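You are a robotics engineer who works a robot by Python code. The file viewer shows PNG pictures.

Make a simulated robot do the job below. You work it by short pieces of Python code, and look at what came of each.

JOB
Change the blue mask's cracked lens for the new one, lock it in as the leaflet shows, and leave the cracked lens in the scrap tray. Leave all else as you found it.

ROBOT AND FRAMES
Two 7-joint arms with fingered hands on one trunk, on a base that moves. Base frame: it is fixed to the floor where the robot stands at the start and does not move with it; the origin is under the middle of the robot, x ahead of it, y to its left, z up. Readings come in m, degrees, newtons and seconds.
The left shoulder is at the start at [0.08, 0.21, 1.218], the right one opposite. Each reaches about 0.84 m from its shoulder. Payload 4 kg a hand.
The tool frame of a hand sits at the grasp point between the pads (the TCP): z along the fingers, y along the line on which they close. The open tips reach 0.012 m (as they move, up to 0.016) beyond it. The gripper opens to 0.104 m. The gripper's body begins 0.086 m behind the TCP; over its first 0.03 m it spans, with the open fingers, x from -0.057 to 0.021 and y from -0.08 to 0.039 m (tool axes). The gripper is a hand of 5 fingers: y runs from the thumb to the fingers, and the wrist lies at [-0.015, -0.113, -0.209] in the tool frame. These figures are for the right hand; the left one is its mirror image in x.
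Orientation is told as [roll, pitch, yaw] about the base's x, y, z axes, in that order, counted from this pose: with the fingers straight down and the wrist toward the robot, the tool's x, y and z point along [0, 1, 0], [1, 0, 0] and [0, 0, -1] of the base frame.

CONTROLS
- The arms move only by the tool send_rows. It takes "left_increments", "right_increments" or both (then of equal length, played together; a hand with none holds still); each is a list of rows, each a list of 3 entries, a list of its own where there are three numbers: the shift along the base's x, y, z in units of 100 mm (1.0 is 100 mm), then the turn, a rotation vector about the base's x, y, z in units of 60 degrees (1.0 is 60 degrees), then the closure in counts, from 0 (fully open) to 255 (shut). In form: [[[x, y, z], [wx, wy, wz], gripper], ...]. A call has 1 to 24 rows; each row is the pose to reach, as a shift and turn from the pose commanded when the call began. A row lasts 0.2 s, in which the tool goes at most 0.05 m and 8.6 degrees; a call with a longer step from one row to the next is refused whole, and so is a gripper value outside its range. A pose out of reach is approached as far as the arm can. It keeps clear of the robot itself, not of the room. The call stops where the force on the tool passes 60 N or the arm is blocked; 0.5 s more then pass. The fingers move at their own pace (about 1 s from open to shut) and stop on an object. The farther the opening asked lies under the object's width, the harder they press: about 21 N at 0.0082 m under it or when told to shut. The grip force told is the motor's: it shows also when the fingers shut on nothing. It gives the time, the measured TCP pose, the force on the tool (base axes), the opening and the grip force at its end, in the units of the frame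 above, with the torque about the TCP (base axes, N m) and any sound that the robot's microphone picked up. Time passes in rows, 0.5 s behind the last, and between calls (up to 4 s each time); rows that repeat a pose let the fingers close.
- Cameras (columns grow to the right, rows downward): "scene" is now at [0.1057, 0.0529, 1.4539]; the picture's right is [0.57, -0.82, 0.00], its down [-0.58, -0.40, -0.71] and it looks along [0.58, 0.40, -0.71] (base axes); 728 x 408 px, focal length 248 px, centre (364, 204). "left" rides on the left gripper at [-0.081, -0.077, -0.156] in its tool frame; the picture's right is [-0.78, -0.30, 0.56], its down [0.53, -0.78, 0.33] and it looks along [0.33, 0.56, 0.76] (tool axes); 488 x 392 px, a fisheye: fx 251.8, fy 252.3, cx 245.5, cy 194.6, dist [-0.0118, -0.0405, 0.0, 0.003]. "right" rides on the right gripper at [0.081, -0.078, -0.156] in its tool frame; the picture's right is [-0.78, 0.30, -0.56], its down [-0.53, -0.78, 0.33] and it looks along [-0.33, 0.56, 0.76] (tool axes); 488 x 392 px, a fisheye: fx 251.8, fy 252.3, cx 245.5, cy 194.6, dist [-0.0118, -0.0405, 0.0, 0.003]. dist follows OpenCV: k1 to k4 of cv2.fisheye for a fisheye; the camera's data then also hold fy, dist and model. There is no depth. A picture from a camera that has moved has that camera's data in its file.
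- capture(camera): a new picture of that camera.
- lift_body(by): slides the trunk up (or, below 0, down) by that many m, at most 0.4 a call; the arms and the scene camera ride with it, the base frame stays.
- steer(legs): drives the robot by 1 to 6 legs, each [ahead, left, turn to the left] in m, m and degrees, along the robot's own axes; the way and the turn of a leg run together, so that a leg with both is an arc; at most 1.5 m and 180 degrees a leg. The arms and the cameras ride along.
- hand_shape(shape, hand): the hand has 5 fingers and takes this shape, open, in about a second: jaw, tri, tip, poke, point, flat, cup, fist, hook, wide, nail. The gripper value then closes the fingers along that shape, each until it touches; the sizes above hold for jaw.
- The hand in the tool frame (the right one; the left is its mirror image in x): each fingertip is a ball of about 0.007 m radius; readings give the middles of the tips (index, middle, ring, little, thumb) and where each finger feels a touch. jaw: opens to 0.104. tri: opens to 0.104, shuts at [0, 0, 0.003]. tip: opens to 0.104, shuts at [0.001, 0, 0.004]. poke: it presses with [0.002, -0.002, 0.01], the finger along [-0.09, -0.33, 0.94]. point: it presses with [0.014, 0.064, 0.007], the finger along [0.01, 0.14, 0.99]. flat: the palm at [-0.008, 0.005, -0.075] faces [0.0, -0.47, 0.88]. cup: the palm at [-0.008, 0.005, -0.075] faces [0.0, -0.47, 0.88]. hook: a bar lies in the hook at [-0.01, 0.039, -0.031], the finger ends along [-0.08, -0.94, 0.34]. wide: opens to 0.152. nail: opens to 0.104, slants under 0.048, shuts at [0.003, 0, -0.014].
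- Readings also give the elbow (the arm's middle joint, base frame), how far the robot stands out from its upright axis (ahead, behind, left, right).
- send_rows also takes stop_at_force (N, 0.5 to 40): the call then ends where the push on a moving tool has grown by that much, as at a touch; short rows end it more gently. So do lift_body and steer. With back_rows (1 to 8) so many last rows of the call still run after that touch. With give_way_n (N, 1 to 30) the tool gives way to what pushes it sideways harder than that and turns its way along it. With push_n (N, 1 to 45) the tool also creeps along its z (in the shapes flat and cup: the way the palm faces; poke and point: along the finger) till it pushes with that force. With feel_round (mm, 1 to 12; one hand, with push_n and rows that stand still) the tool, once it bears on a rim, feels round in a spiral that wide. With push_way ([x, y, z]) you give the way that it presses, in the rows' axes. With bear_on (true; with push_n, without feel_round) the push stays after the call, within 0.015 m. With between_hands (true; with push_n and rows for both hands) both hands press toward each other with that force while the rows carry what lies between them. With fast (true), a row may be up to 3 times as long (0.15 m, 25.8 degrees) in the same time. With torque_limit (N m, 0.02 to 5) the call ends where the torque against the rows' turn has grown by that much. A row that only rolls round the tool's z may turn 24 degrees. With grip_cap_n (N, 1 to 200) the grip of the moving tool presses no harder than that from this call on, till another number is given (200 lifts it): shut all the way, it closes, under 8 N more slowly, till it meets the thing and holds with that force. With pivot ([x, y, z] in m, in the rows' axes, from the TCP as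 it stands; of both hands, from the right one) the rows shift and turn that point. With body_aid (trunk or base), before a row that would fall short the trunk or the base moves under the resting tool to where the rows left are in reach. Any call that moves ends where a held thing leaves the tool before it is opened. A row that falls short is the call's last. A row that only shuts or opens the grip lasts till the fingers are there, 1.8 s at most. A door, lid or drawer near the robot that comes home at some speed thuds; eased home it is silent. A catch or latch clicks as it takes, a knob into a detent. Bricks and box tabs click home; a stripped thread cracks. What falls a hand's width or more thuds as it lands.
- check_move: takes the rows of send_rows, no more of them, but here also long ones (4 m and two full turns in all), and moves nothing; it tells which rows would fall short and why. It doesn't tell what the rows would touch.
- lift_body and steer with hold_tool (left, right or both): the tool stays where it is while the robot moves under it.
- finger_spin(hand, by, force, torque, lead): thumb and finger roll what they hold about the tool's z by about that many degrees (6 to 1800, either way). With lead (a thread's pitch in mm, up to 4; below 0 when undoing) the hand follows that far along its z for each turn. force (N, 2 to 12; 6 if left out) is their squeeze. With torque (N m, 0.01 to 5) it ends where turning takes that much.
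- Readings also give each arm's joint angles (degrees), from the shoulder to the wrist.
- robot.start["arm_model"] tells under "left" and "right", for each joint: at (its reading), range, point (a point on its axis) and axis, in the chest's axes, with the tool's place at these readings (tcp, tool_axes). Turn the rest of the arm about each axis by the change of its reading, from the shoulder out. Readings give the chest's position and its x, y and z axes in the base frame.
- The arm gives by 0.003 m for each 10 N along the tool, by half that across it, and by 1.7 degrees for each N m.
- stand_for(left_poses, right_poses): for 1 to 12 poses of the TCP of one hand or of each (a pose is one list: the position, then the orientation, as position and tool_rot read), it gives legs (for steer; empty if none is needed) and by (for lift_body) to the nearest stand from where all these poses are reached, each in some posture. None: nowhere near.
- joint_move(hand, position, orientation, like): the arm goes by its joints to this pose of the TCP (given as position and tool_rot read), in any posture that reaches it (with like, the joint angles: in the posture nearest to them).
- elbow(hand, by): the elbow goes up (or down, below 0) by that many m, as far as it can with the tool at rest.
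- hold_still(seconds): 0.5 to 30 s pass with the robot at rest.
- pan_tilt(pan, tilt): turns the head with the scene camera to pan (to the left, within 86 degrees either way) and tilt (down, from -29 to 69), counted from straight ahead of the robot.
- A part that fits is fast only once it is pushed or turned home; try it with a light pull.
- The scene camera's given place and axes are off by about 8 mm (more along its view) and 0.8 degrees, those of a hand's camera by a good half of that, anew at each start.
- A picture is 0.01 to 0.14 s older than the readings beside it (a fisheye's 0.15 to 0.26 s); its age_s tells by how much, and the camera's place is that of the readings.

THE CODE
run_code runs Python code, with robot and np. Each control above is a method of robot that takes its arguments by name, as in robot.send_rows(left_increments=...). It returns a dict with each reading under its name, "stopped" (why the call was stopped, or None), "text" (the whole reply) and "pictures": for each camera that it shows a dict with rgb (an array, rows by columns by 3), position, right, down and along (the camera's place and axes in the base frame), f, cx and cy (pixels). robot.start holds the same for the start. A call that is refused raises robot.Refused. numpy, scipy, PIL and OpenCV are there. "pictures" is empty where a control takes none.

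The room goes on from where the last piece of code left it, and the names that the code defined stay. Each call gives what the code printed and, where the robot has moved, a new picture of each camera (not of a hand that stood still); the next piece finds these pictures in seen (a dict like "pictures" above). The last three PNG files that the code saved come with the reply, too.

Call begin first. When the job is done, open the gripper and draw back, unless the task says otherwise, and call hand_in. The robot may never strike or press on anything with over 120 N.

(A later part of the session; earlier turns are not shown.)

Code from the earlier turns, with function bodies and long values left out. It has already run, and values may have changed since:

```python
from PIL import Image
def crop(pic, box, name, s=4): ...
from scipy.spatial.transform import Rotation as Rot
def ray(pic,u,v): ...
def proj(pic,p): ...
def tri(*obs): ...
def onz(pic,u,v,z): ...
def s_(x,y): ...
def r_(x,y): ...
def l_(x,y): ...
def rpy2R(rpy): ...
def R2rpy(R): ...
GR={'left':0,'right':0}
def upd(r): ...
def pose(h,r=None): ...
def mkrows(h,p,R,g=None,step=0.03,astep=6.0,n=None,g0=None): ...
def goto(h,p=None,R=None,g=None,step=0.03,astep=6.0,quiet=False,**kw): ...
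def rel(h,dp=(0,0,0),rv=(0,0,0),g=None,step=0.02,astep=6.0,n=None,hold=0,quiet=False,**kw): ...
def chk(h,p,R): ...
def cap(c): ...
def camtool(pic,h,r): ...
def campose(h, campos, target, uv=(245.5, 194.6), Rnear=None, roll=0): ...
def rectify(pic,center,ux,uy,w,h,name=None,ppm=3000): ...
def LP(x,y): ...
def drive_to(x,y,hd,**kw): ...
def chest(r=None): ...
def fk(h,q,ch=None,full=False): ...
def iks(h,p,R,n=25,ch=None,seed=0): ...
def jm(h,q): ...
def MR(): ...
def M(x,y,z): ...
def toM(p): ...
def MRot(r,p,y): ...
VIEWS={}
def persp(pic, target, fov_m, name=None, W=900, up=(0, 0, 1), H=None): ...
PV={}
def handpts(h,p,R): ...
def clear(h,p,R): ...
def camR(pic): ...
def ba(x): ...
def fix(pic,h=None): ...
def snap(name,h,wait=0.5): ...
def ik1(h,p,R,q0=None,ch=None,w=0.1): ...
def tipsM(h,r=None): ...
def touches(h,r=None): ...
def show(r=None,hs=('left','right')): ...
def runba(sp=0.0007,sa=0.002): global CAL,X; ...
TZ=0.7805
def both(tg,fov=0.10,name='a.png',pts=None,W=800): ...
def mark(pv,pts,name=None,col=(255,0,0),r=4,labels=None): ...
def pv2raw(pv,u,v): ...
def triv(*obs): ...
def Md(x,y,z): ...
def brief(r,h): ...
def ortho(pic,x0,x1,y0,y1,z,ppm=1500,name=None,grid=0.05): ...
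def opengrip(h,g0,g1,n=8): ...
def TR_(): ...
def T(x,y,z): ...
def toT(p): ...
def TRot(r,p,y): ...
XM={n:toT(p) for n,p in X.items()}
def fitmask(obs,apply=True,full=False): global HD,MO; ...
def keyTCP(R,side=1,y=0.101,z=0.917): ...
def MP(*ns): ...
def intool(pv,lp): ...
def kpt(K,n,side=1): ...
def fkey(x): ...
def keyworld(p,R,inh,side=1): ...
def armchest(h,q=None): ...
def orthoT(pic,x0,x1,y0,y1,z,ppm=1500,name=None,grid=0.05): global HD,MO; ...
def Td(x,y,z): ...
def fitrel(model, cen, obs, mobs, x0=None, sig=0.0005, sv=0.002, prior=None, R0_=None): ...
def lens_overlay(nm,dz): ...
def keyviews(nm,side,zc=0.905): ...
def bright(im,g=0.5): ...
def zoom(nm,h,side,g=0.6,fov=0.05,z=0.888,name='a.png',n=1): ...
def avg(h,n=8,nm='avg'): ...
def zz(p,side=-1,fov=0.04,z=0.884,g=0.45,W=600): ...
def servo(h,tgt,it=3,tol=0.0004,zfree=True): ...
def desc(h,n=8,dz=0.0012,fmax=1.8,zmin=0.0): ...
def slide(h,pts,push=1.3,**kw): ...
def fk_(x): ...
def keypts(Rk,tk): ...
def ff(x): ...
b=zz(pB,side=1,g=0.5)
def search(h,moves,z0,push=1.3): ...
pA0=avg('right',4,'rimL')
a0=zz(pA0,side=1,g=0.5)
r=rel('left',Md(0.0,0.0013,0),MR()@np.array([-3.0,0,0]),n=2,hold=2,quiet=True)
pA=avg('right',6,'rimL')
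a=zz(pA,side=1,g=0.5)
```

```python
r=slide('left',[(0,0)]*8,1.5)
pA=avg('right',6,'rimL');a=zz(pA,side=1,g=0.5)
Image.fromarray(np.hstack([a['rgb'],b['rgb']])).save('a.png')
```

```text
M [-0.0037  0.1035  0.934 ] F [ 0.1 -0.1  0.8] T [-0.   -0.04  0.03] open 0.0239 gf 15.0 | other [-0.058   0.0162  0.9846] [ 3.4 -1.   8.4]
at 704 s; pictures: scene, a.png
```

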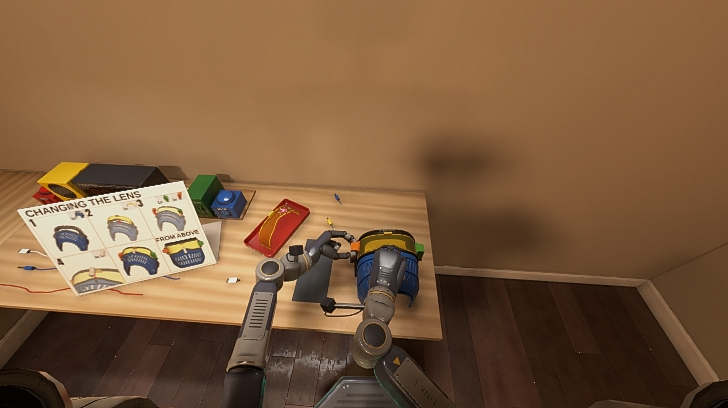

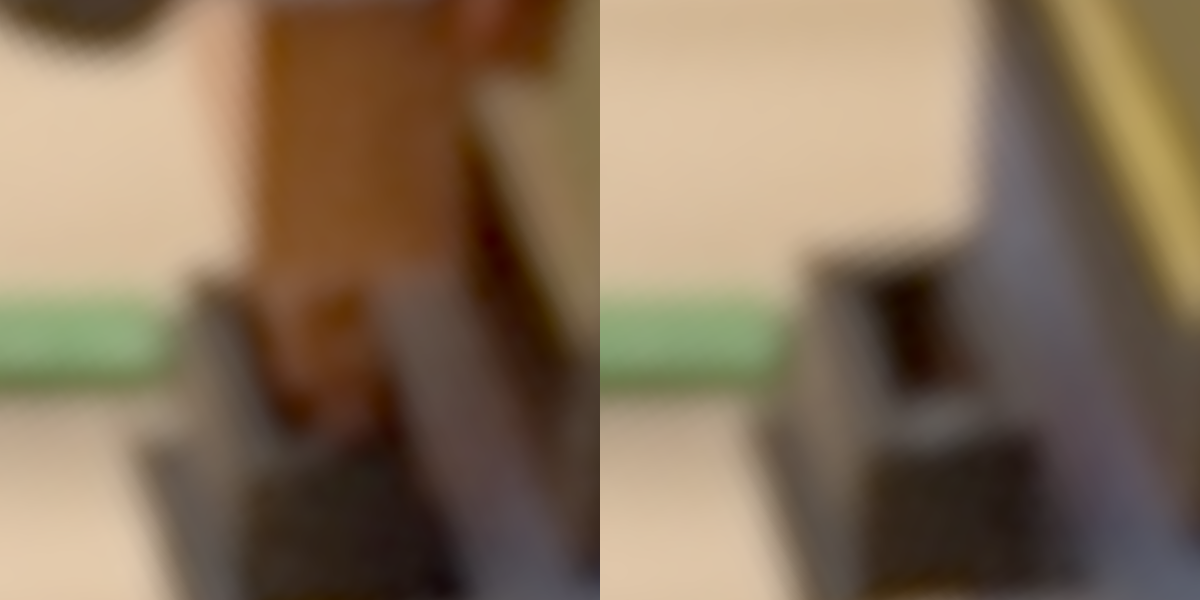

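```python
ok=search('left',[(-0.8,0),(-0.7,0),(0,0.9),(0,-0.9),(0,-0.9)],0.934,push=1.3)
pA=avg('right',6,'rimL');a=zz(pA,side=1,g=0.5)
Image.fromarray(np.hstack([a['rgb'],b['rgb']])).save('a.png')
```

```text
M [-0.0041  0.1034  0.934 ] F [0.5 0.2 1.5] T [ 0.01 -0.02 -0.01] open 0.0239 gf 15.4 | other [-0.058   0.0162  0.9846] [ 3.7 -0.7  8.4]  
M [-0.005   0.1043  0.9345] F [ 0.1 -0.4  1.5] T [ 0.03  0.   -0.01] open 0.0239 gf 14.7 | other [-0.058   0.0162  0.9846] [ 3.9 -0.5  8.1]  
M [-0.0053  0.1047  0.9345] F [ 0.1 -0.6  1.7] T [-0.   -0.01 -0.04] open 0.0239 gf 15.2 | other [-0.058   0.0162  0.9846] [ 3.4 -1.   8.3]  
M [-0.0046  0.1043  0.9347] F [0.2 0.1 1.5] T [ 0.01 -0.01  0.01] open 0.0234 gf 14.8 | other [-0.058   0.0162  0.9846] [ 3.8 -0.6  8. ]  
M [-0.0053  0.1039  0.9346] F [-0.1  0.4  0.8] T [ 0.    0.   -0.01] open 0.0234 gf 15.3 | other [-0.0581  0.0163  0.9846] [ 3.3 -0.5  8. ]
at 717 s; pictures: scene, a.png
```

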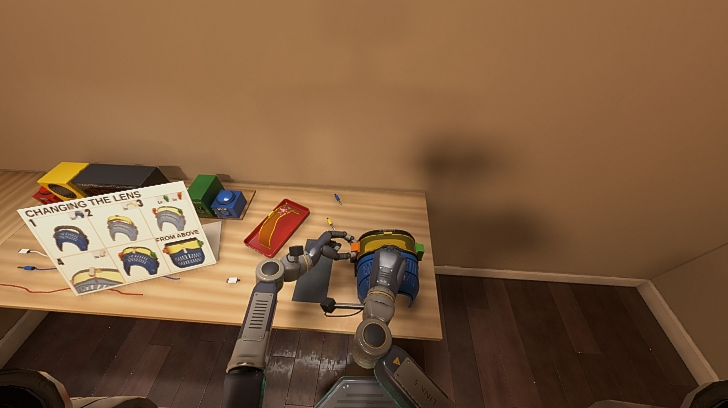

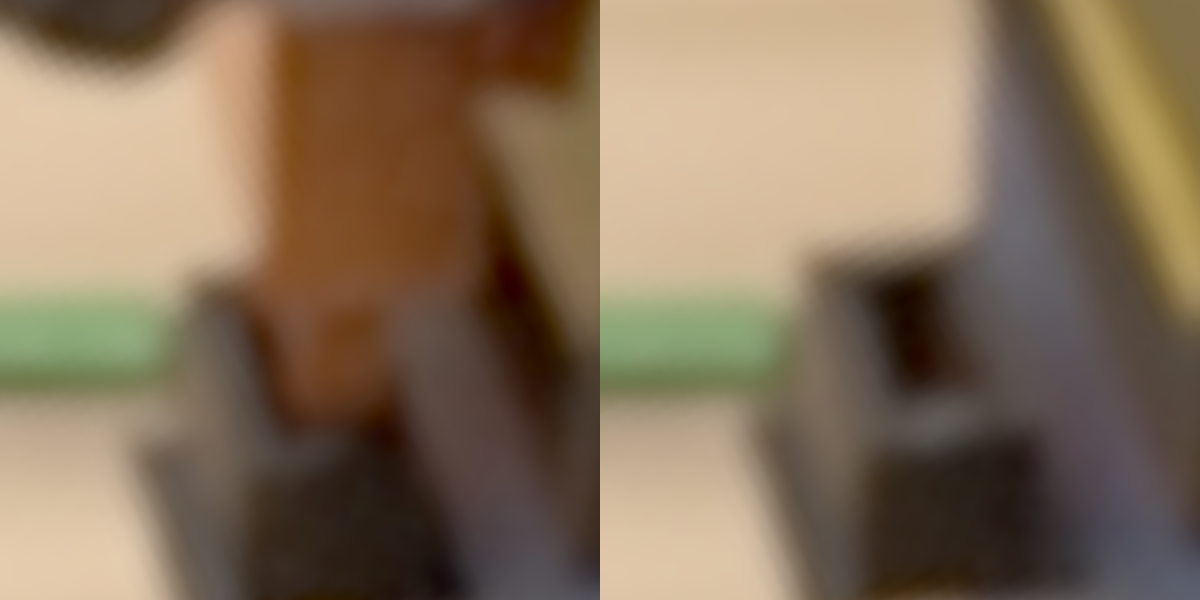

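```python
r=rel('left',(0,0,0.002),n=1,hold=1,quiet=True)
r=rel('left',Md(-0.0012,0.0013,0),n=2,hold=2,quiet=True);brief(r,'left')
r=slide('left',[(0,0)]*8,1.5)
pA=avg('right',6,'rimL');a=zz(pA,side=1,g=0.5)
Image.fromarray(np.hstack([a['rgb'],b['rgb']])).save('a.png')
```

```text
M [-0.0043  0.1043  0.9374] F [-0.3  0.3 -0. ] T [ 0.02 -0.01  0.01] open 0.0233 gf 14.9 | other [-0.0583  0.0162  0.9847] [ 3.1 -0.9  8.3]  
M [-0.0064  0.1036  0.9331] F [ 0.  -0.   0.7] T [-0.02 -0.02  0.01] open 0.0233 gf 15.0 | other [-0.058   0.0163  0.9845] [ 3.7 -0.6  8.3]
at 722 s; pictures: scene, a.png
```

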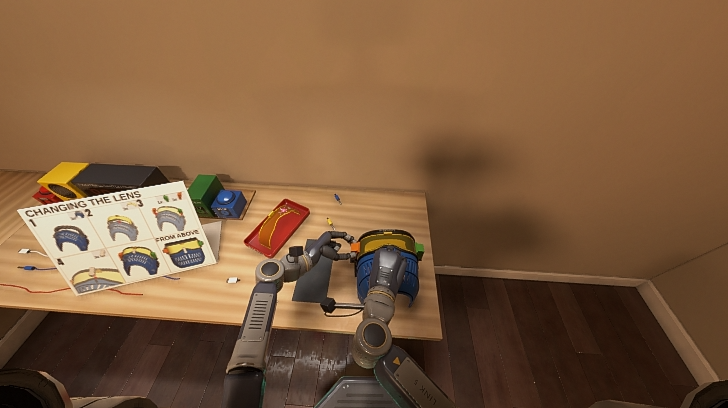

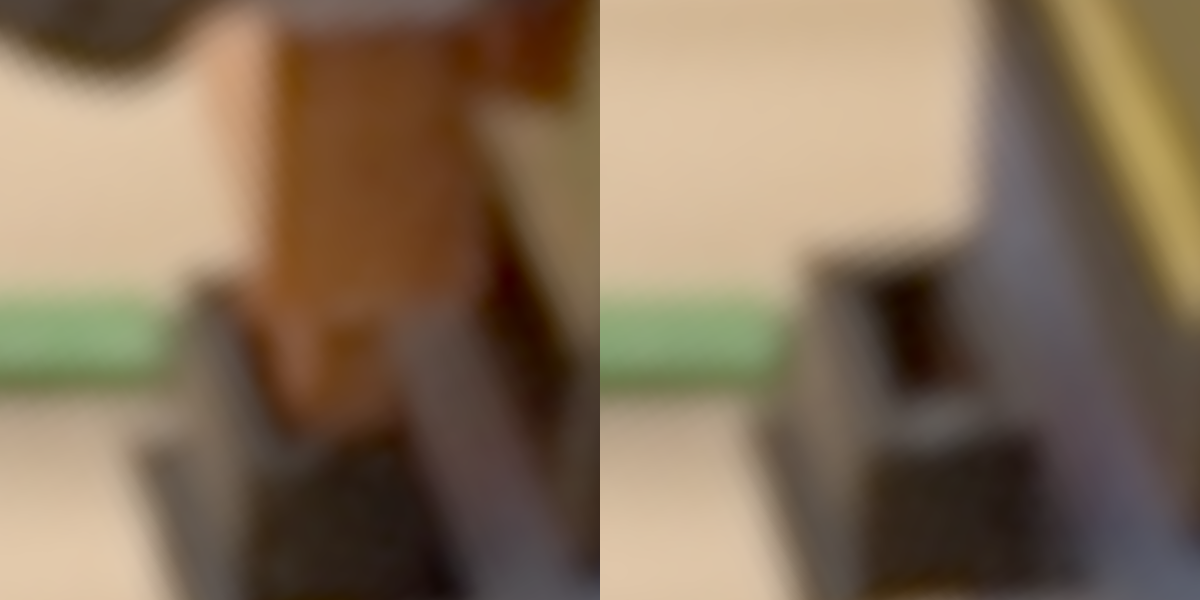

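```python
ok=search('left',[(0,1.0),(0,0.8),(0,0.7)],0.9338,push=1.3)
pA=avg('right',6,'rimL');a=zz(pA,side=1,g=0.5)
Image.fromarray(np.hstack([a['rgb'],b['rgb']])).save('a.png')
```

```text
M [-0.0063  0.1055  0.9351] F [ 0.  -0.2  1.2] T [-0.    0.03  0.  ] open 0.0233 gf 14.9 | other [-0.0582  0.0163  0.9846] [ 3.7 -0.8  8.2]  
M [-0.0054  0.1058  0.9348] F [ 0.  -0.3  1.2] T [-0.02 -0.01  0.  ] open 0.0233 gf 15.4 | other [-0.0581  0.0163  0.9846] [ 3.8 -0.5  8.2]  
M [-0.0064  0.1055  0.9336] F [ 0.8 -0.4  1.2] T [-0.04 -0.04 -0.01] open 0.0233 gf 14.5 | other [-0.0582  0.0163  0.9846] [ 3.4 -1.   8.5]
at 730 s; pictures: scene, a.png
```

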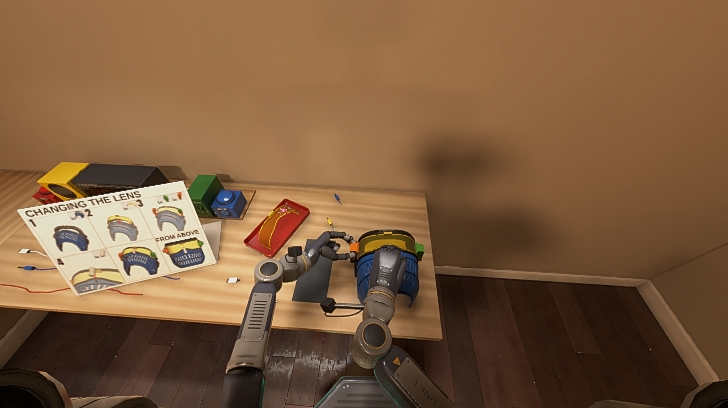

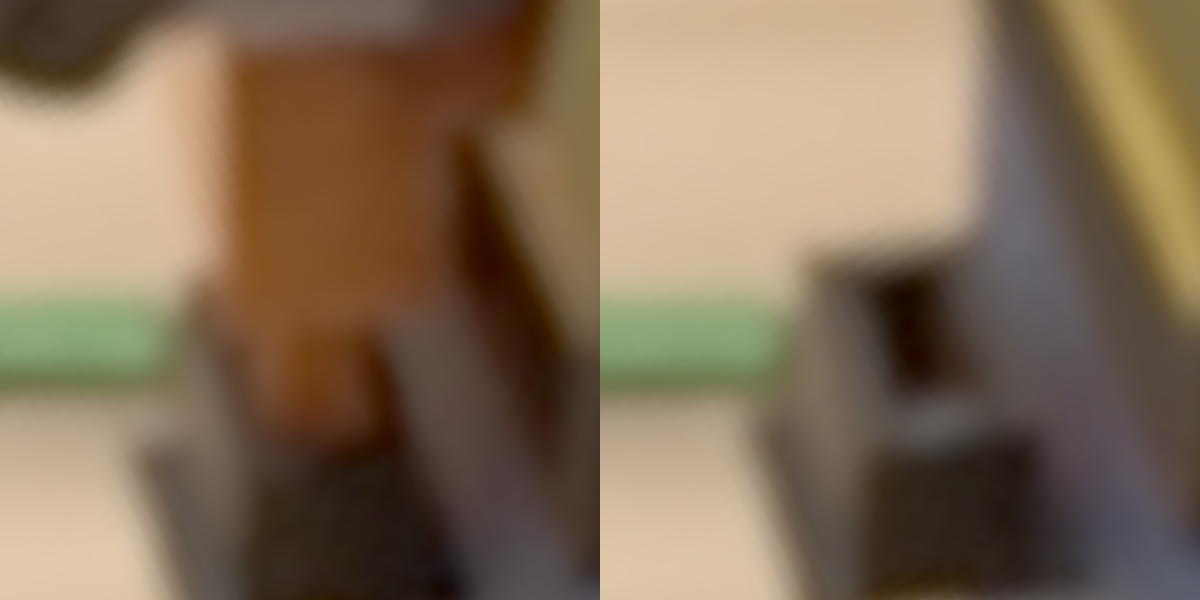

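```python
ok=search('left',[(0.8,-0.4),(0.7,-0.3),(0.5,0)],0.934,push=1.3)
pA=avg('right',6,'rimL');a=zz(pA,side=1,g=0.5)
Image.fromarray(np.hstack([a['rgb'],b['rgb']])).save('a.png')
```

```text
M [-0.0042  0.1058  0.9316] F [-0.2 -0.2 -0. ] T [0.03 0.03 0.01] open 0.0233 gf 15.4 | other [-0.0583  0.0163  0.9846] [ 2.9 -0.5  8.3]  
IN
at 734 s; pictures: scene, left, a.png
```

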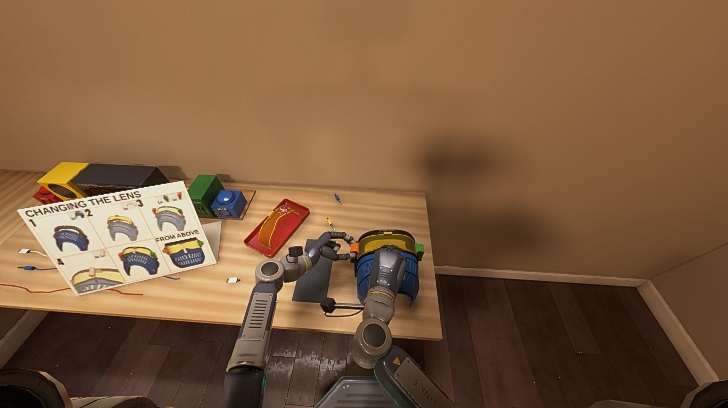

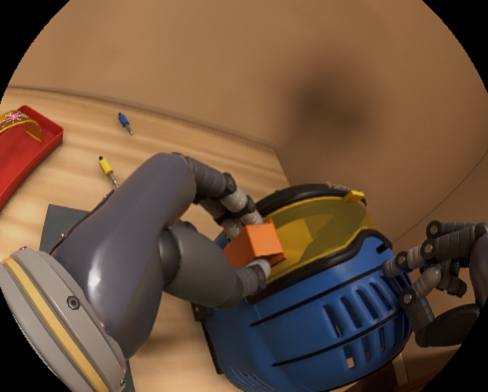

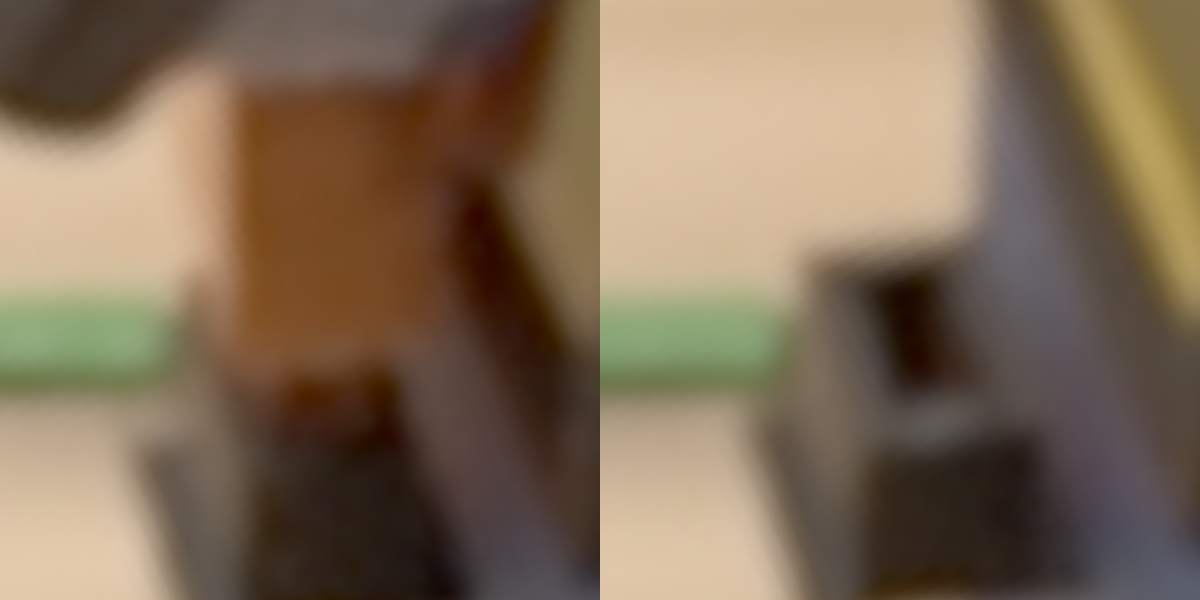

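```python
r=rel('left',(0,0,0),n=1,hold=2,quiet=True,grip_cap_n=17)
for i in range(14):
    r=rel('left',(0,0,-0.0014),n=1,hold=2,quiet=True);f=brief(r,'left')
    if f[2]>8 or r.get('heard') or np.hypot(*f[:2])>5: break
pA=avg('right',4,'rimL');a=zz(pA,side=1,fov=0.08,z=0.9,g=0.6,W=800);Image.fromarray(a['rgb']).save('a.png')
```

```text
M [-0.0039  0.106   0.9296] F [-0.2 -0.   0.2] T [ 0.02  0.03 -0.01] open 0.023 gf 16.8 | other [-0.0583  0.0163  0.9847] [ 3.  -0.2  8.1]  
M [-0.005   0.1063  0.9275] F [ 0.2  0.4 -0.3] T [-0.03  0.02 -0.01] open 0.0231 gf 17.1 | other [-0.0583  0.0163  0.9846] [ 3.2 -0.9  8.5]  
M [-0.0046  0.1071  0.925 ] F [-0.7 -0.3 -0.3] T [-0.01  0.02  0.  ] open 0.0231 gf 17.1 | other [-0.0583  0.0163  0.9846] [ 3.1 -0.6  8.7]  
M [-0.0056  0.1073  0.9249] F [-1.   0.1 -0. ] T [ 0.01  0.06 -0.02] open 0.0231 gf 16.1 | other [-0.0582  0.0163  0.9846] [ 3.5 -0.6  8.2]  
M [-0.0051  0.1058  0.9235] F [-0.5 -0.1 -0.4] T [-0.03  0.03 -0.02] open 0.0231 gf 17.1 | other [-0.0582  0.0164  0.9846] [ 3.4 -0.6  8.2]  
M [-0.004   0.1052  0.9225] F [0.3 0.5 0.2] T [ 0.02  0.01 -0.01] open 0.0226 gf 17.5 | other [-0.0582  0.0163  0.9846] [ 2.7 -0.8  8.2]  
M [-0.0053  0.1066  0.9205] F [-0.1  0.2  0.3] T [ 0.01 -0.03  0.03] open 0.0226 gf 16.9 | other [-0.0582  0.0163  0.9846] [ 3.3 -0.6  8.1]  
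M [-0.0041  0.106   0.92  ] F [-0.4  1.1  2.2] T [-0.02 -0.02  0.01] open 0.0226 gf 17.1 | other [-0.0584  0.0166  0.9851] [ 4.1 -0.4  8.1]  
M [-0.0052  0.1057  0.9196] F [-1.6  1.3  5.3] T [-0.01 -0.06  0.05] open 0.0226 gf 16.2 | other [-0.0585  0.0166  0.9849] [ 4.8 -0.7  7.4] {'heard': 'snap'}
at 742 s; pictures: scene, left, a.png
```

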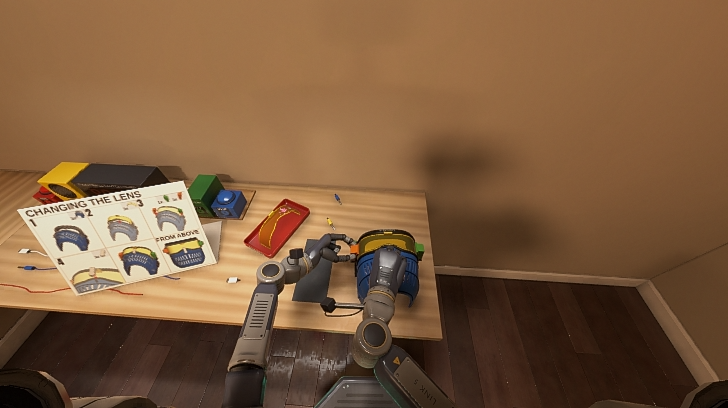

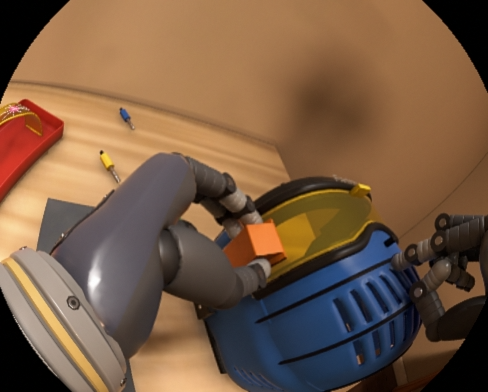

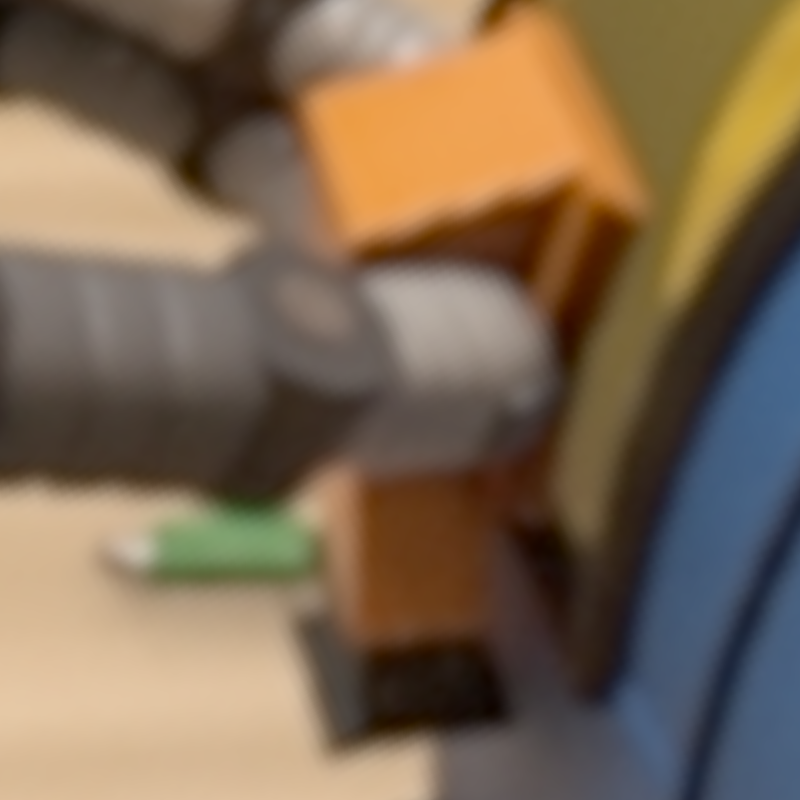

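```python
for i in range(10):
    r=rel('left',(0,0,0.0008),n=1,hold=2,quiet=True);f=brief(r,'left')
    if f[2]<-2.2 or r.get('heard'): break
held=f[2]<-2.2 and not r.get('heard')
print('held',held)
if held:
    r=rel('left',(0,0,-0.0017),n=2,hold=2,quiet=True);brief(r,'left')
    r=opengrip('left',200,125,10);brief(r,'left');print(r.get('left_touch'))
    p,R=pose('left')
    r=rel('left',-R[:,2]*0.06,step=0.008,quiet=True);brief(r,'left')
pA=avg('right',4,'rimL');a=zz(pA,side=1,fov=0.10,z=0.905,g=0.6,W=800);Image.fromarray(a['rgb']).save('a.png')
```

```text
M [-0.0048  0.1055  0.9197] F [-2.4  1.3  4.8] T [ 0.   -0.03  0.04] open 0.0225 gf 16.9 | other [-0.0586  0.0166  0.985 ] [ 4.5 -0.6  7.2]  
M [-0.0051  0.1055  0.92  ] F [-1.6  1.2  3.2] T [-0.08 -0.02  0.05] open 0.0226 gf 17.4 | other [-0.0585  0.0166  0.985 ] [ 4.  -0.4  7.6]  
M [-0.0048  0.1067  0.9198] F [-0.6  0.6 -0.4] T [-0.02  0.01  0.06] open 0.0226 gf 16.7 | other [-0.0587  0.0165  0.9851] [ 3.4 -0.8  7.6]  
M [-0.0047  0.1068  0.9199] F [-1.6  0.2 -1.1] T [0.   0.   0.05] open 0.0226 gf 16.4 | other [-0.0588  0.0166  0.9851] [ 3.2 -0.6  8.3]  
M [-0.0051  0.1061  0.921 ] F [-1.2  0.6 -2.8] T [-0.02  0.03  0.08] open 0.0226 gf 17.0 | other [-0.059   0.0164  0.9854] [ 2.8 -1.3  8.4]  
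held True
M [-0.0045  0.1059  0.9193] F [-2.6  1.6 -1.6] T [-0.03  0.03  0.02] open 0.0225 gf 16.9 | other [-0.0586  0.0165  0.9852] [ 4.  -1.   7.8]  
M [-0.0031  0.1055  0.9203] F [-0.2  0.4 -0.1] T [-0.   -0.01  0.  ] open 0.0513 gf 0.0 | other [-0.0589  0.0165  0.9853] [ 3.4 -0.8  8.2]  
None
M [-0.0054  0.1621  0.9449] F [-0.2  0.8 -0.4] T [0.01 0.03 0.02] open 0.0513 gf 0.1 | other [-0.0587  0.0165  0.9853] [ 3.3 -0.9  8.3]
at 753 s; pictures: scene, left, a.png
```

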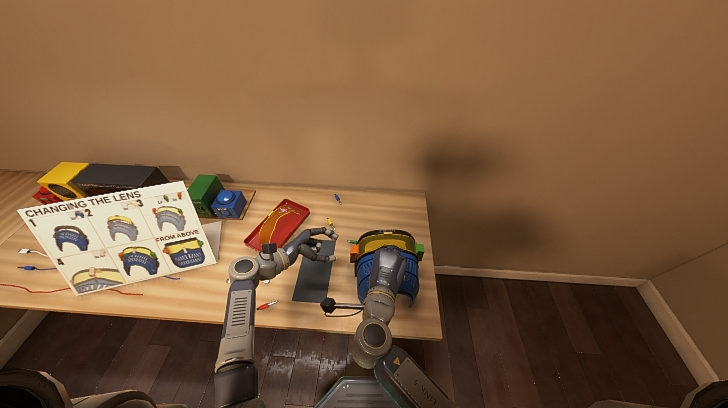

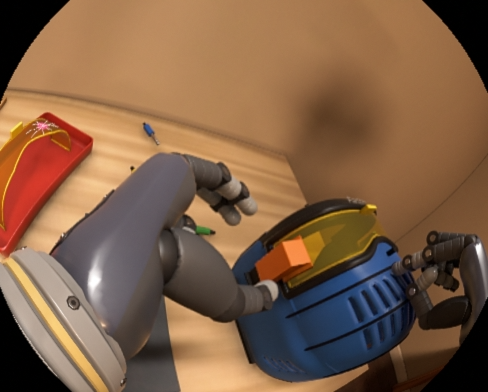

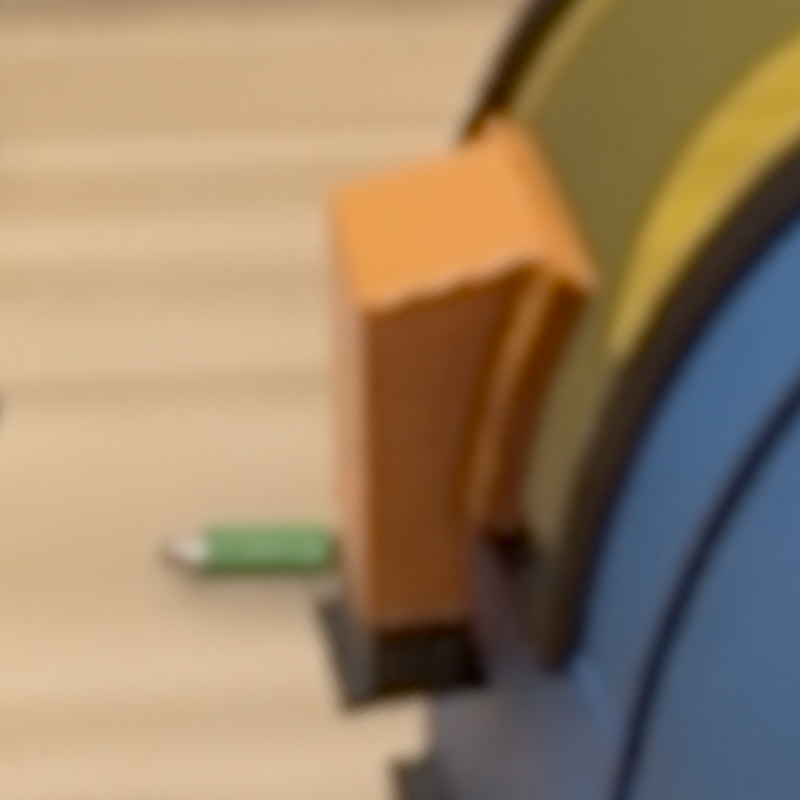

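```python
r=rel('right',Md(0.003,0,0.012),n=6,quiet=True);brief(r,'right')
r=rel('right',Md(0,-0.01,0.05),n=5,quiet=True);show(r,('right',));print(armchest('right'))
r=goto('left',M(-0.01,0.24,0.98),MRot(-40,0,-5),quiet=True)
r=goto('left',T(-0.04,0.36,0.93),TRot(-10,0,-25),quiet=True);show(r,('left',));print(armchest('left'))
r=goto('left',T(-0.07,0.388,0.87),TRot(0,0,-50),quiet=True);show(r,('left',));print(armchest('left'))
pk=avg('left',4,'c1');PV['c1']=persp(pk,T(-0.06,0.395,0.79),0.08,'a.png',900)
```

```text
M [-0.0576  0.0166  0.9924] F [-0.4 -0.6  0.2] T [ 0.01 -0.   -0.02] open 0.0001 gf 0.0 | other [-0.0054  0.1621  0.9444] [ 0.5  0.8 -0.1]  
t 756.1 stopped: None
  right M [-0.0587  0.0066  1.0433] [-0.2, -39.7, -15.2] F [-0.9 -0.7  0.9] T [0.   0.   0.02] open 0.0001 gf 0.1 J [6, -10, -53, 108, -77, -63, 69]
('elbow', [0.014, -0.221, -0.294], 'wrist', [0.222, -0.02, -0.213])
t 760.1 stopped: None
  left M [-0.0153  0.3618  0.9301] [-9.9, 0.0, -29.3] F [ 0.7 -0.2 -0.2] T [ 0.05  0.01 -0.01] open 0.0515 gf 0.0 J [25, 20, 6, 82, 34, -88, -53]
('elbow', [0.154, 0.241, -0.288], 'wrist', [0.4, 0.394, -0.209])
t 761.6 stopped: None
  left M [-0.0424  0.3902  0.8718] [-0.1, 0.2, -54.7] F [-0.2  0.6 -0.6] T [ 0.    0.   -0.02] open 0.0515 gf 0.2 J [32, 20, 4, 71, 36, -90, -89]
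('elbow', [0.15, 0.251, -0.288], 'wrist', [0.394, 0.425, -0.262])
at 763 s; pictures: scene, right, left, a.png
```

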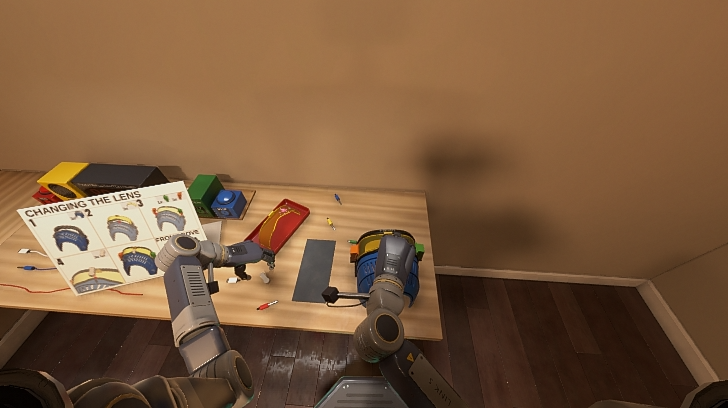

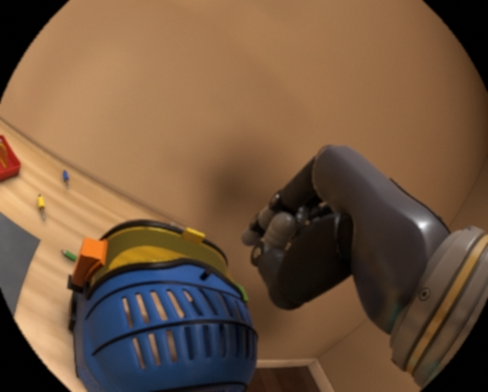

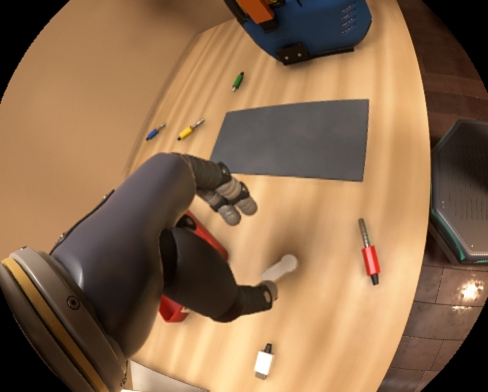

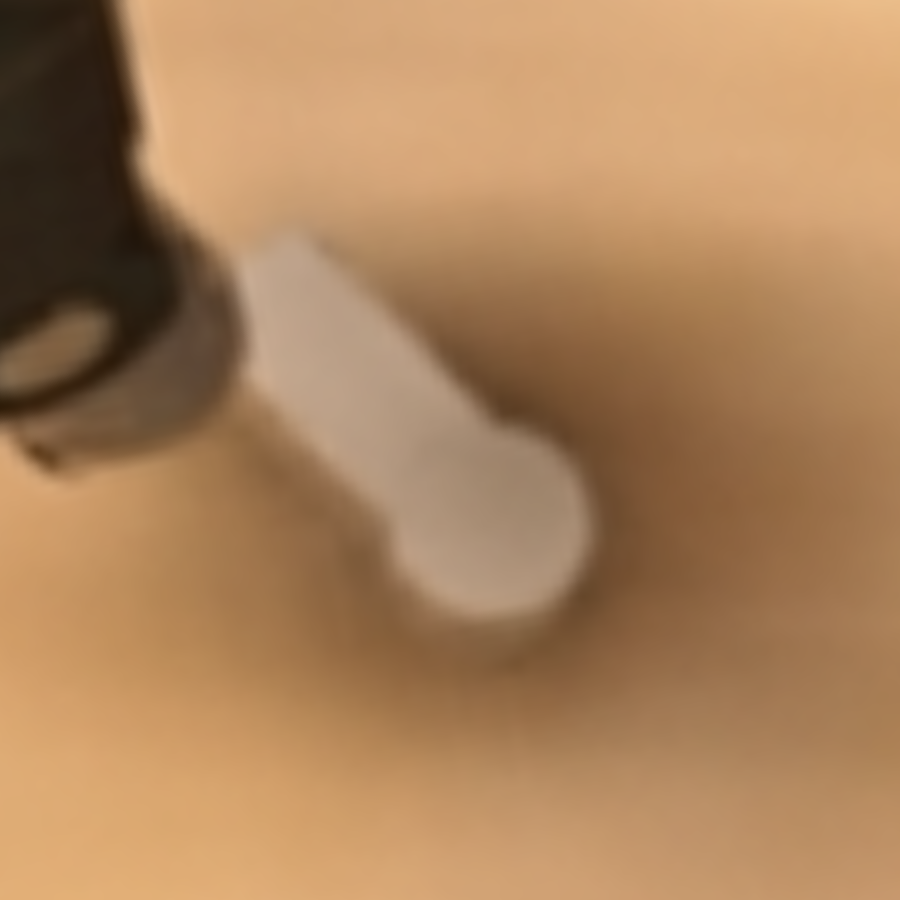

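```python
ims=[]
for v in('ok1','ok2','ok3'):
    PV['c'+v]=persp(VIEWS[v],T(-0.06,0.395,0.788),0.06,None,600);ims.append(PV['c'+v]['rgb']);print(toT(VIEWS[v]['position']))
Image.fromarray(np.hstack(ims)).save('a.png')
```

```text
[-0.2063  0.3296  0.9868]
[-0.2031  0.3415  0.9286]
[-0.2028  0.3412  0.9586]
at 763 s; pictures: a.png
```

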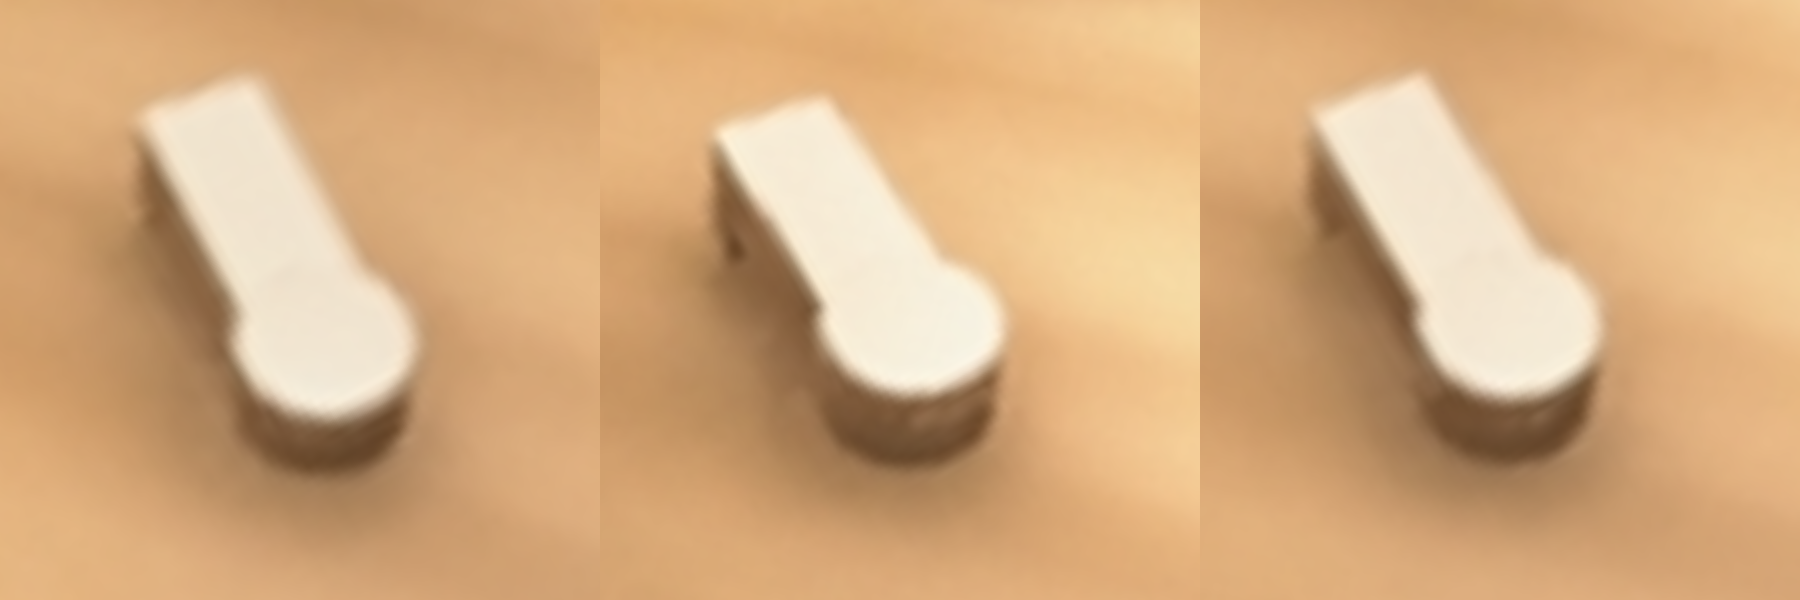

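```python
hub,e=tri((PV['cok1'],324,345),(PV['cok2'],312,324),(PV['cok3'],310,325),(PV['c1'],490,520));print('hub',toT(hub),e)
cR,e=tri((PV['cok1'],255,72),(PV['cok2'],226,96),(PV['cok3'],222,72),(PV['c1'],300,228));print('R',toT(cR),e)
for v,uv in(('cok1',(138,120)),('cok2',(116,132)),('cok3',(110,112))): print('L',toT(onz(PV[v],*uv,cR[2])))
print('foot',toT(onz(PV['cok2'],135,262,TZ)),toT(onz(PV['cok3'],130,238,TZ)))
print('hub bottom front',toT(onz(PV['cok2'],310,465,TZ)),toT(onz(PV['cok3'],308,462,TZ)))
print({k:np.round(XM[k],4) for k in('cC','cFL','cFR','peg')})
print([k for k in VIEWS])
```

```text
hub [-0.0673  0.3907  0.7926] [0.0015, 0.0004, 0.001, 0.0005]
R [-0.0422  0.4096  0.7976] [0.0015, 0.0006, 0.0011, 0.0007]
L [-0.0525  0.4163  0.7976]
L [-0.0526  0.4179  0.7976]
L [-0.0508  0.4191  0.7976]
foot [-0.0529  0.4166  0.7805] [-0.0518  0.4175  0.7805]
hub bottom front [-0.0742  0.3886  0.7805] [-0.0734  0.3891  0.7805]
{'cC': array([-0.0356, -0.0002,  0.9868]), 'cFL': array([-0.0022,  0.0065,  0.9863]), 'cFR': array([-0.002 , -0.007 ,  0.9862]), 'peg': array([-0.0349,  0.0001,  0.9808])}
['L1', 'L2', 'L3', 'L5', 'L4', 'L6', 'R1', 'R2', 'R3', 'R4', 'R5', 'tmp', 'c1', 'c2', 'c3', 'c4', 'r6', 'tmp2', 'tmpleft', 'tmpright', 'k1', 'k2', 'm1', 'm2', 'ok0', 'ok1r', 'ok1l', 'ok2r', 'ok3r', 'k3', 'm3', 'm4', 'm5', 'gk0', 'm6', 'tmps', 'n1', 'n2', 'nl0', 'nl1', 'nl2l', 'nl2r', 'nl3l', 'nl3r', 'nl4l', 'nl4r', 'm7', 'm8', 'g1l', 'g1r', 'g2l', 'g2r', 'g3l', 'g4', 'g5', 'g6', 'g7', 'g7r', 'g8', 'gA', 'gB', 'rim0', 'bare0', 'rim1', 'rim2', 'rim3', 'rim4', 'rim5', 'rim6', 'g_in', 'g_inR', 'ok1', 'ok2', 'ok3', 'm_r', 'm_l', 'bareL', 'o_r', 'o_l', 'rimL']
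at 763 s; pictures: none, as the robot has not moved
```

```python
def trot(R,ax,deg): return R@Rot.from_rotvec(np.radians(deg)*np.eye(3)[ax]).as_matrix()
R0c=TRot(0,0,-41.4);Rclip=trot(R0c,1,8.5)
Rgc=trot(trot(R0c,1,5),0,-3)
pc=hub+Rclip[:,2]*0.004-Rgc@np.array([0,0.002,0.003])
print(toT(pc),R2rpy(Rgc))
r=goto('left',pc+[0,0,0.035],Rgc,g=160,step=0.015,quiet=True);show(r,('left',));print(r['left_fingertips'])
r=goto('left',pc+[0,0,0.015],Rgc,step=0.006,quiet=True);print(toT(r['left_position']))
pk=avg('left',3,'c5');p,R=pose('left');PV['c5']=persp(pk,hub,0.08,None,900)
mark(PV['c5'],[hub,cR]+[p+R@t-[0,0,0.015] for t in np.array(r['left_fingertips'])[[0,1,4]]],'a.png',labels=['hub','R','I','M','T'])
```

```text
[-0.0687  0.3924  0.7915] [  5.00682688  -2.98857371 -29.98236936]
t 763.6 stopped: None
  left M [-0.0397  0.3947  0.8269] [5.3, -3.0, -45.9] F [-0.7 -0.1  0.5] T [ 0.    0.01 -0.01] open 0.0398 gf 0.0 J [31, 13, 7, 70, 39, -75, -92]
[[-0.0088, 0.0267, 0.0032], [0.0086, 0.0261, 0.004], [0.0247, -0.0069, -0.0562], [0.0355, -0.0085, -0.0619], [0.0002, -0.0259, 0.0024]]
[-0.0692  0.3915  0.8069]
at 765 s; pictures: scene, left, a.png
```

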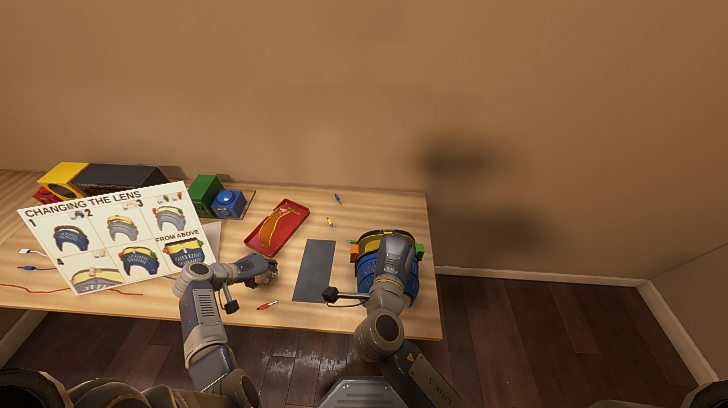

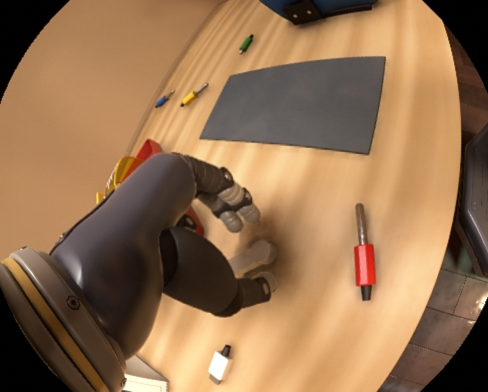

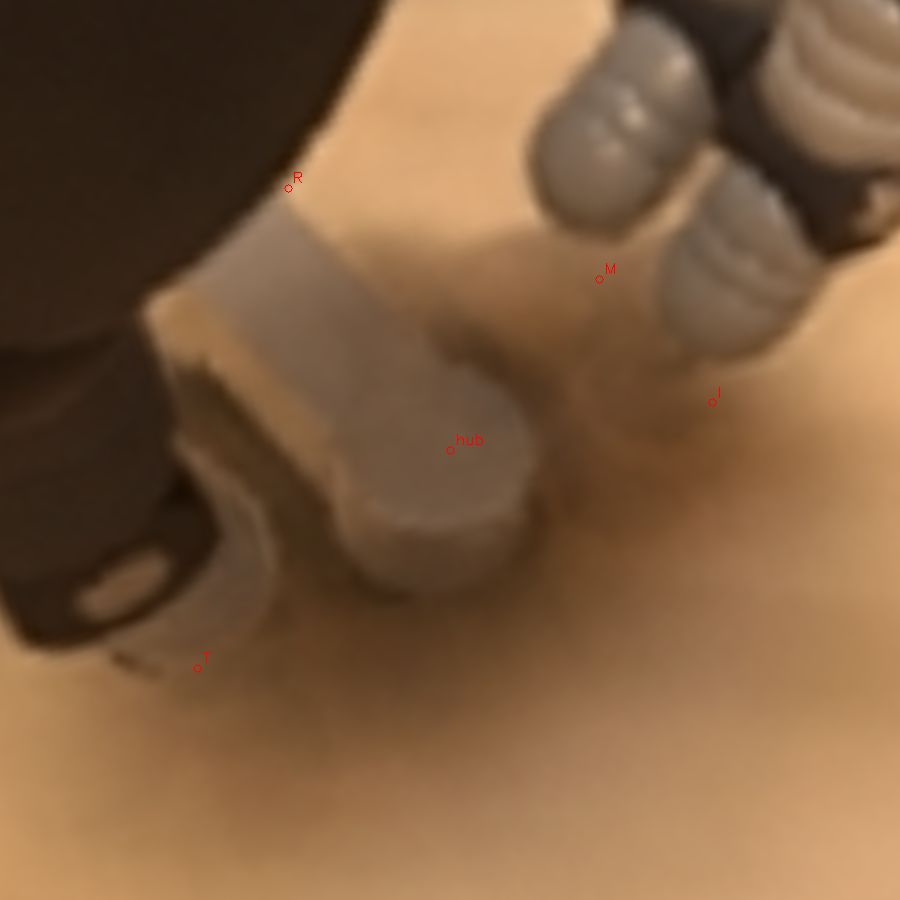

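```python
hub2=np.array(onz(PV['c5'],433,447,0.7926));print(toT(hub2))
pc=hub2+Rclip[:,2]*0.004-Rgc@np.array([0,0.002,0.003])
r=goto('left',pc+[0,0,0.005],Rgc,step=0.003,quiet=True);print(toT(r['left_position']),r['left_force'])
for i in range(6):
    r=rel('left',(0,0,-0.001),n=1,hold=2,quiet=True);f=brief(r,'left');print(r.get('left_touch'))
    if f[2]>0.9 or r['left_position'][2]<0.7915: break
print(toT(r['left_position']),toT(pc))
```

```text
[-0.0672  0.3922  0.7926]
[-0.0665  0.3936  0.7963] [-0.3, 0.5, -0.5]
M [-0.0384  0.3956  0.7954] F [-0.1 -0.   0.6] T [-0.03 -0.01 -0.03] open 0.0385 gf 0.1 | other [-0.0588  0.0072  1.0422] [-0.3 -0.5 -0.6]  
None
M [-0.039   0.3953  0.7946] F [-0.3  0.2  1.2] T [0.06 0.06 0.01] open 0.0385 gf 0.1 | other [-0.0591  0.007   1.0423] [-0.3 -0.5 -0.4]  
[None, None, None, None, [-0.0037, -0.031, 0.0119]]
[-0.0674  0.3935  0.7946] [-0.0686  0.3939  0.7915]
at 768 s; pictures: scene, left
```

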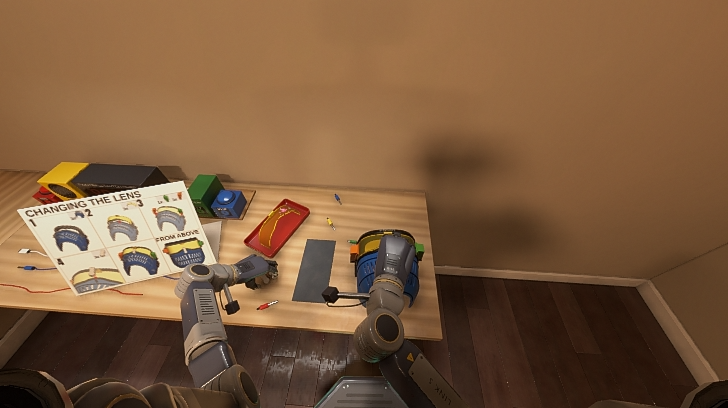

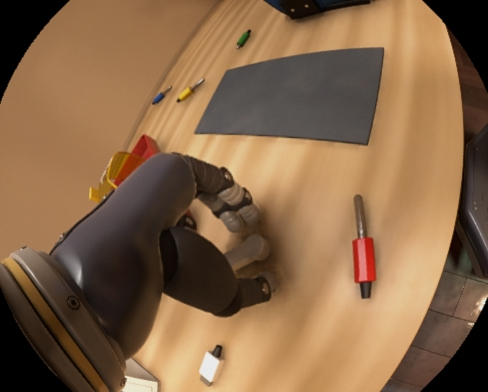

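```python
p,R=pose('left')
r=rel('left',(0,0,0.0008),R[:,0]*2.7,n=2,hold=2,quiet=True);brief(r,'left')
for i in range(6):
    r=rel('left',(0,0,-0.0007),n=1,hold=2,quiet=True);f=brief(r,'left');print(r.get('left_touch'))
    if f[2]>0.9 or r['left_position'][2]<0.7915: break
print(toT(r['left_position']),toT(pc),r['left_tool_rot'])
rows=[[[0,0,0],[0,0,0],int(g)] for g in list(np.linspace(168,215,9))+[235,255,255,255]]
r=upd(robot.send_rows(left_increments=rows,grip_cap_n=6));GR['left']=255;show(r,('left',));print(r['left_fingertips'],r.get('left_touch'))
pk=avg('left',3,'c6');p,R=pose('left');PV['c6']=persp(pk,hub,0.08,None,900);Image.fromarray(bright(PV['c6']['rgb'],0.7)).save('a.png')
```

```text
M [-0.039   0.3937  0.7952] F [ 0.1 -0.   0.3] T [ 0.   -0.02 -0.01] open 0.0404 gf 0.0 | other [-0.0589  0.0071  1.0424] [-0.2  0.3 -0.4]  
M [-0.0391  0.3939  0.7951] F [0.1 0.1 0.3] T [-0.02 -0.    0.03] open 0.0404 gf 0.0 | other [-0.0589  0.0071  1.0422] [-0.2  0.1  0.2]  
None
M [-0.0386  0.3957  0.7935] F [ 0.1  0.2 -0.5] T [-0.01  0.04  0.01] open 0.0404 gf 0.0 | other [-0.0589  0.0071  1.0423] [-0.1  0.3 -0.3]  
None
M [-0.0395  0.3967  0.7933] F [ 0.4 -0.2  0.6] T [-0.    0.02 -0.01] open 0.0404 gf 0.1 | other [-0.0589  0.0071  1.0423] [ 0.2 -0.3 -0. ]  
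[[-0.013, 0.0271, 0.0123], None, None, None, None]
M [-0.0395  0.3964  0.7931] F [-0.4  0.   1.6] T [-0.05 -0.03  0.  ] open 0.0411 gf 0.1 | other [-0.0589  0.0071  1.0422] [ 0.1 -0.5 -0.4]  
[[-0.0137, 0.0274, 0.0131], None, None, None, None]
[-0.068   0.3945  0.7931] [-0.0686  0.3939  0.7915] [4.7, -0.5, -29.8]
t 774.7 stopped: None
  left M [-0.0396  0.3962  0.7929] [4.7, -0.5, -45.9] F [1.5 0.1 0.4] T [-0.01 -0.02  0.03] open 0.0167 gf 4.3 J [30, 15, 6, 63, 37, -70, -93]
    touch {'I': ([-0.0076, 0.0103, 0.0052], [-0.0375, 0.3838, 0.7872]), 'M': ([0.008, 0.0093, 0.0035], [-0.0272, 0.3952, 0.7901]), 'T': ([0.0009, -0.0074, 0.0016], [-0.044, 0.4022, 0.7913])}
   + left_mean force [0.32, 0.05, 1.53]
   + right_mean force [-0.01, 0.18, 0.16]
[[-0.0088, 0.0141, 0.0034], [0.0076, 0.0149, 0.0037], [0.025, -0.005, -0.0636], [0.0368, -0.0059, -0.0702], [0.0, -0.0125, 0.0022]] [[-0.0076, 0.0103, 0.0052], [0.008, 0.0093, 0.0035], None, None, [0.0009, -0.0074, 0.0016]]
at 775 s; pictures: scene, left, a.png
```

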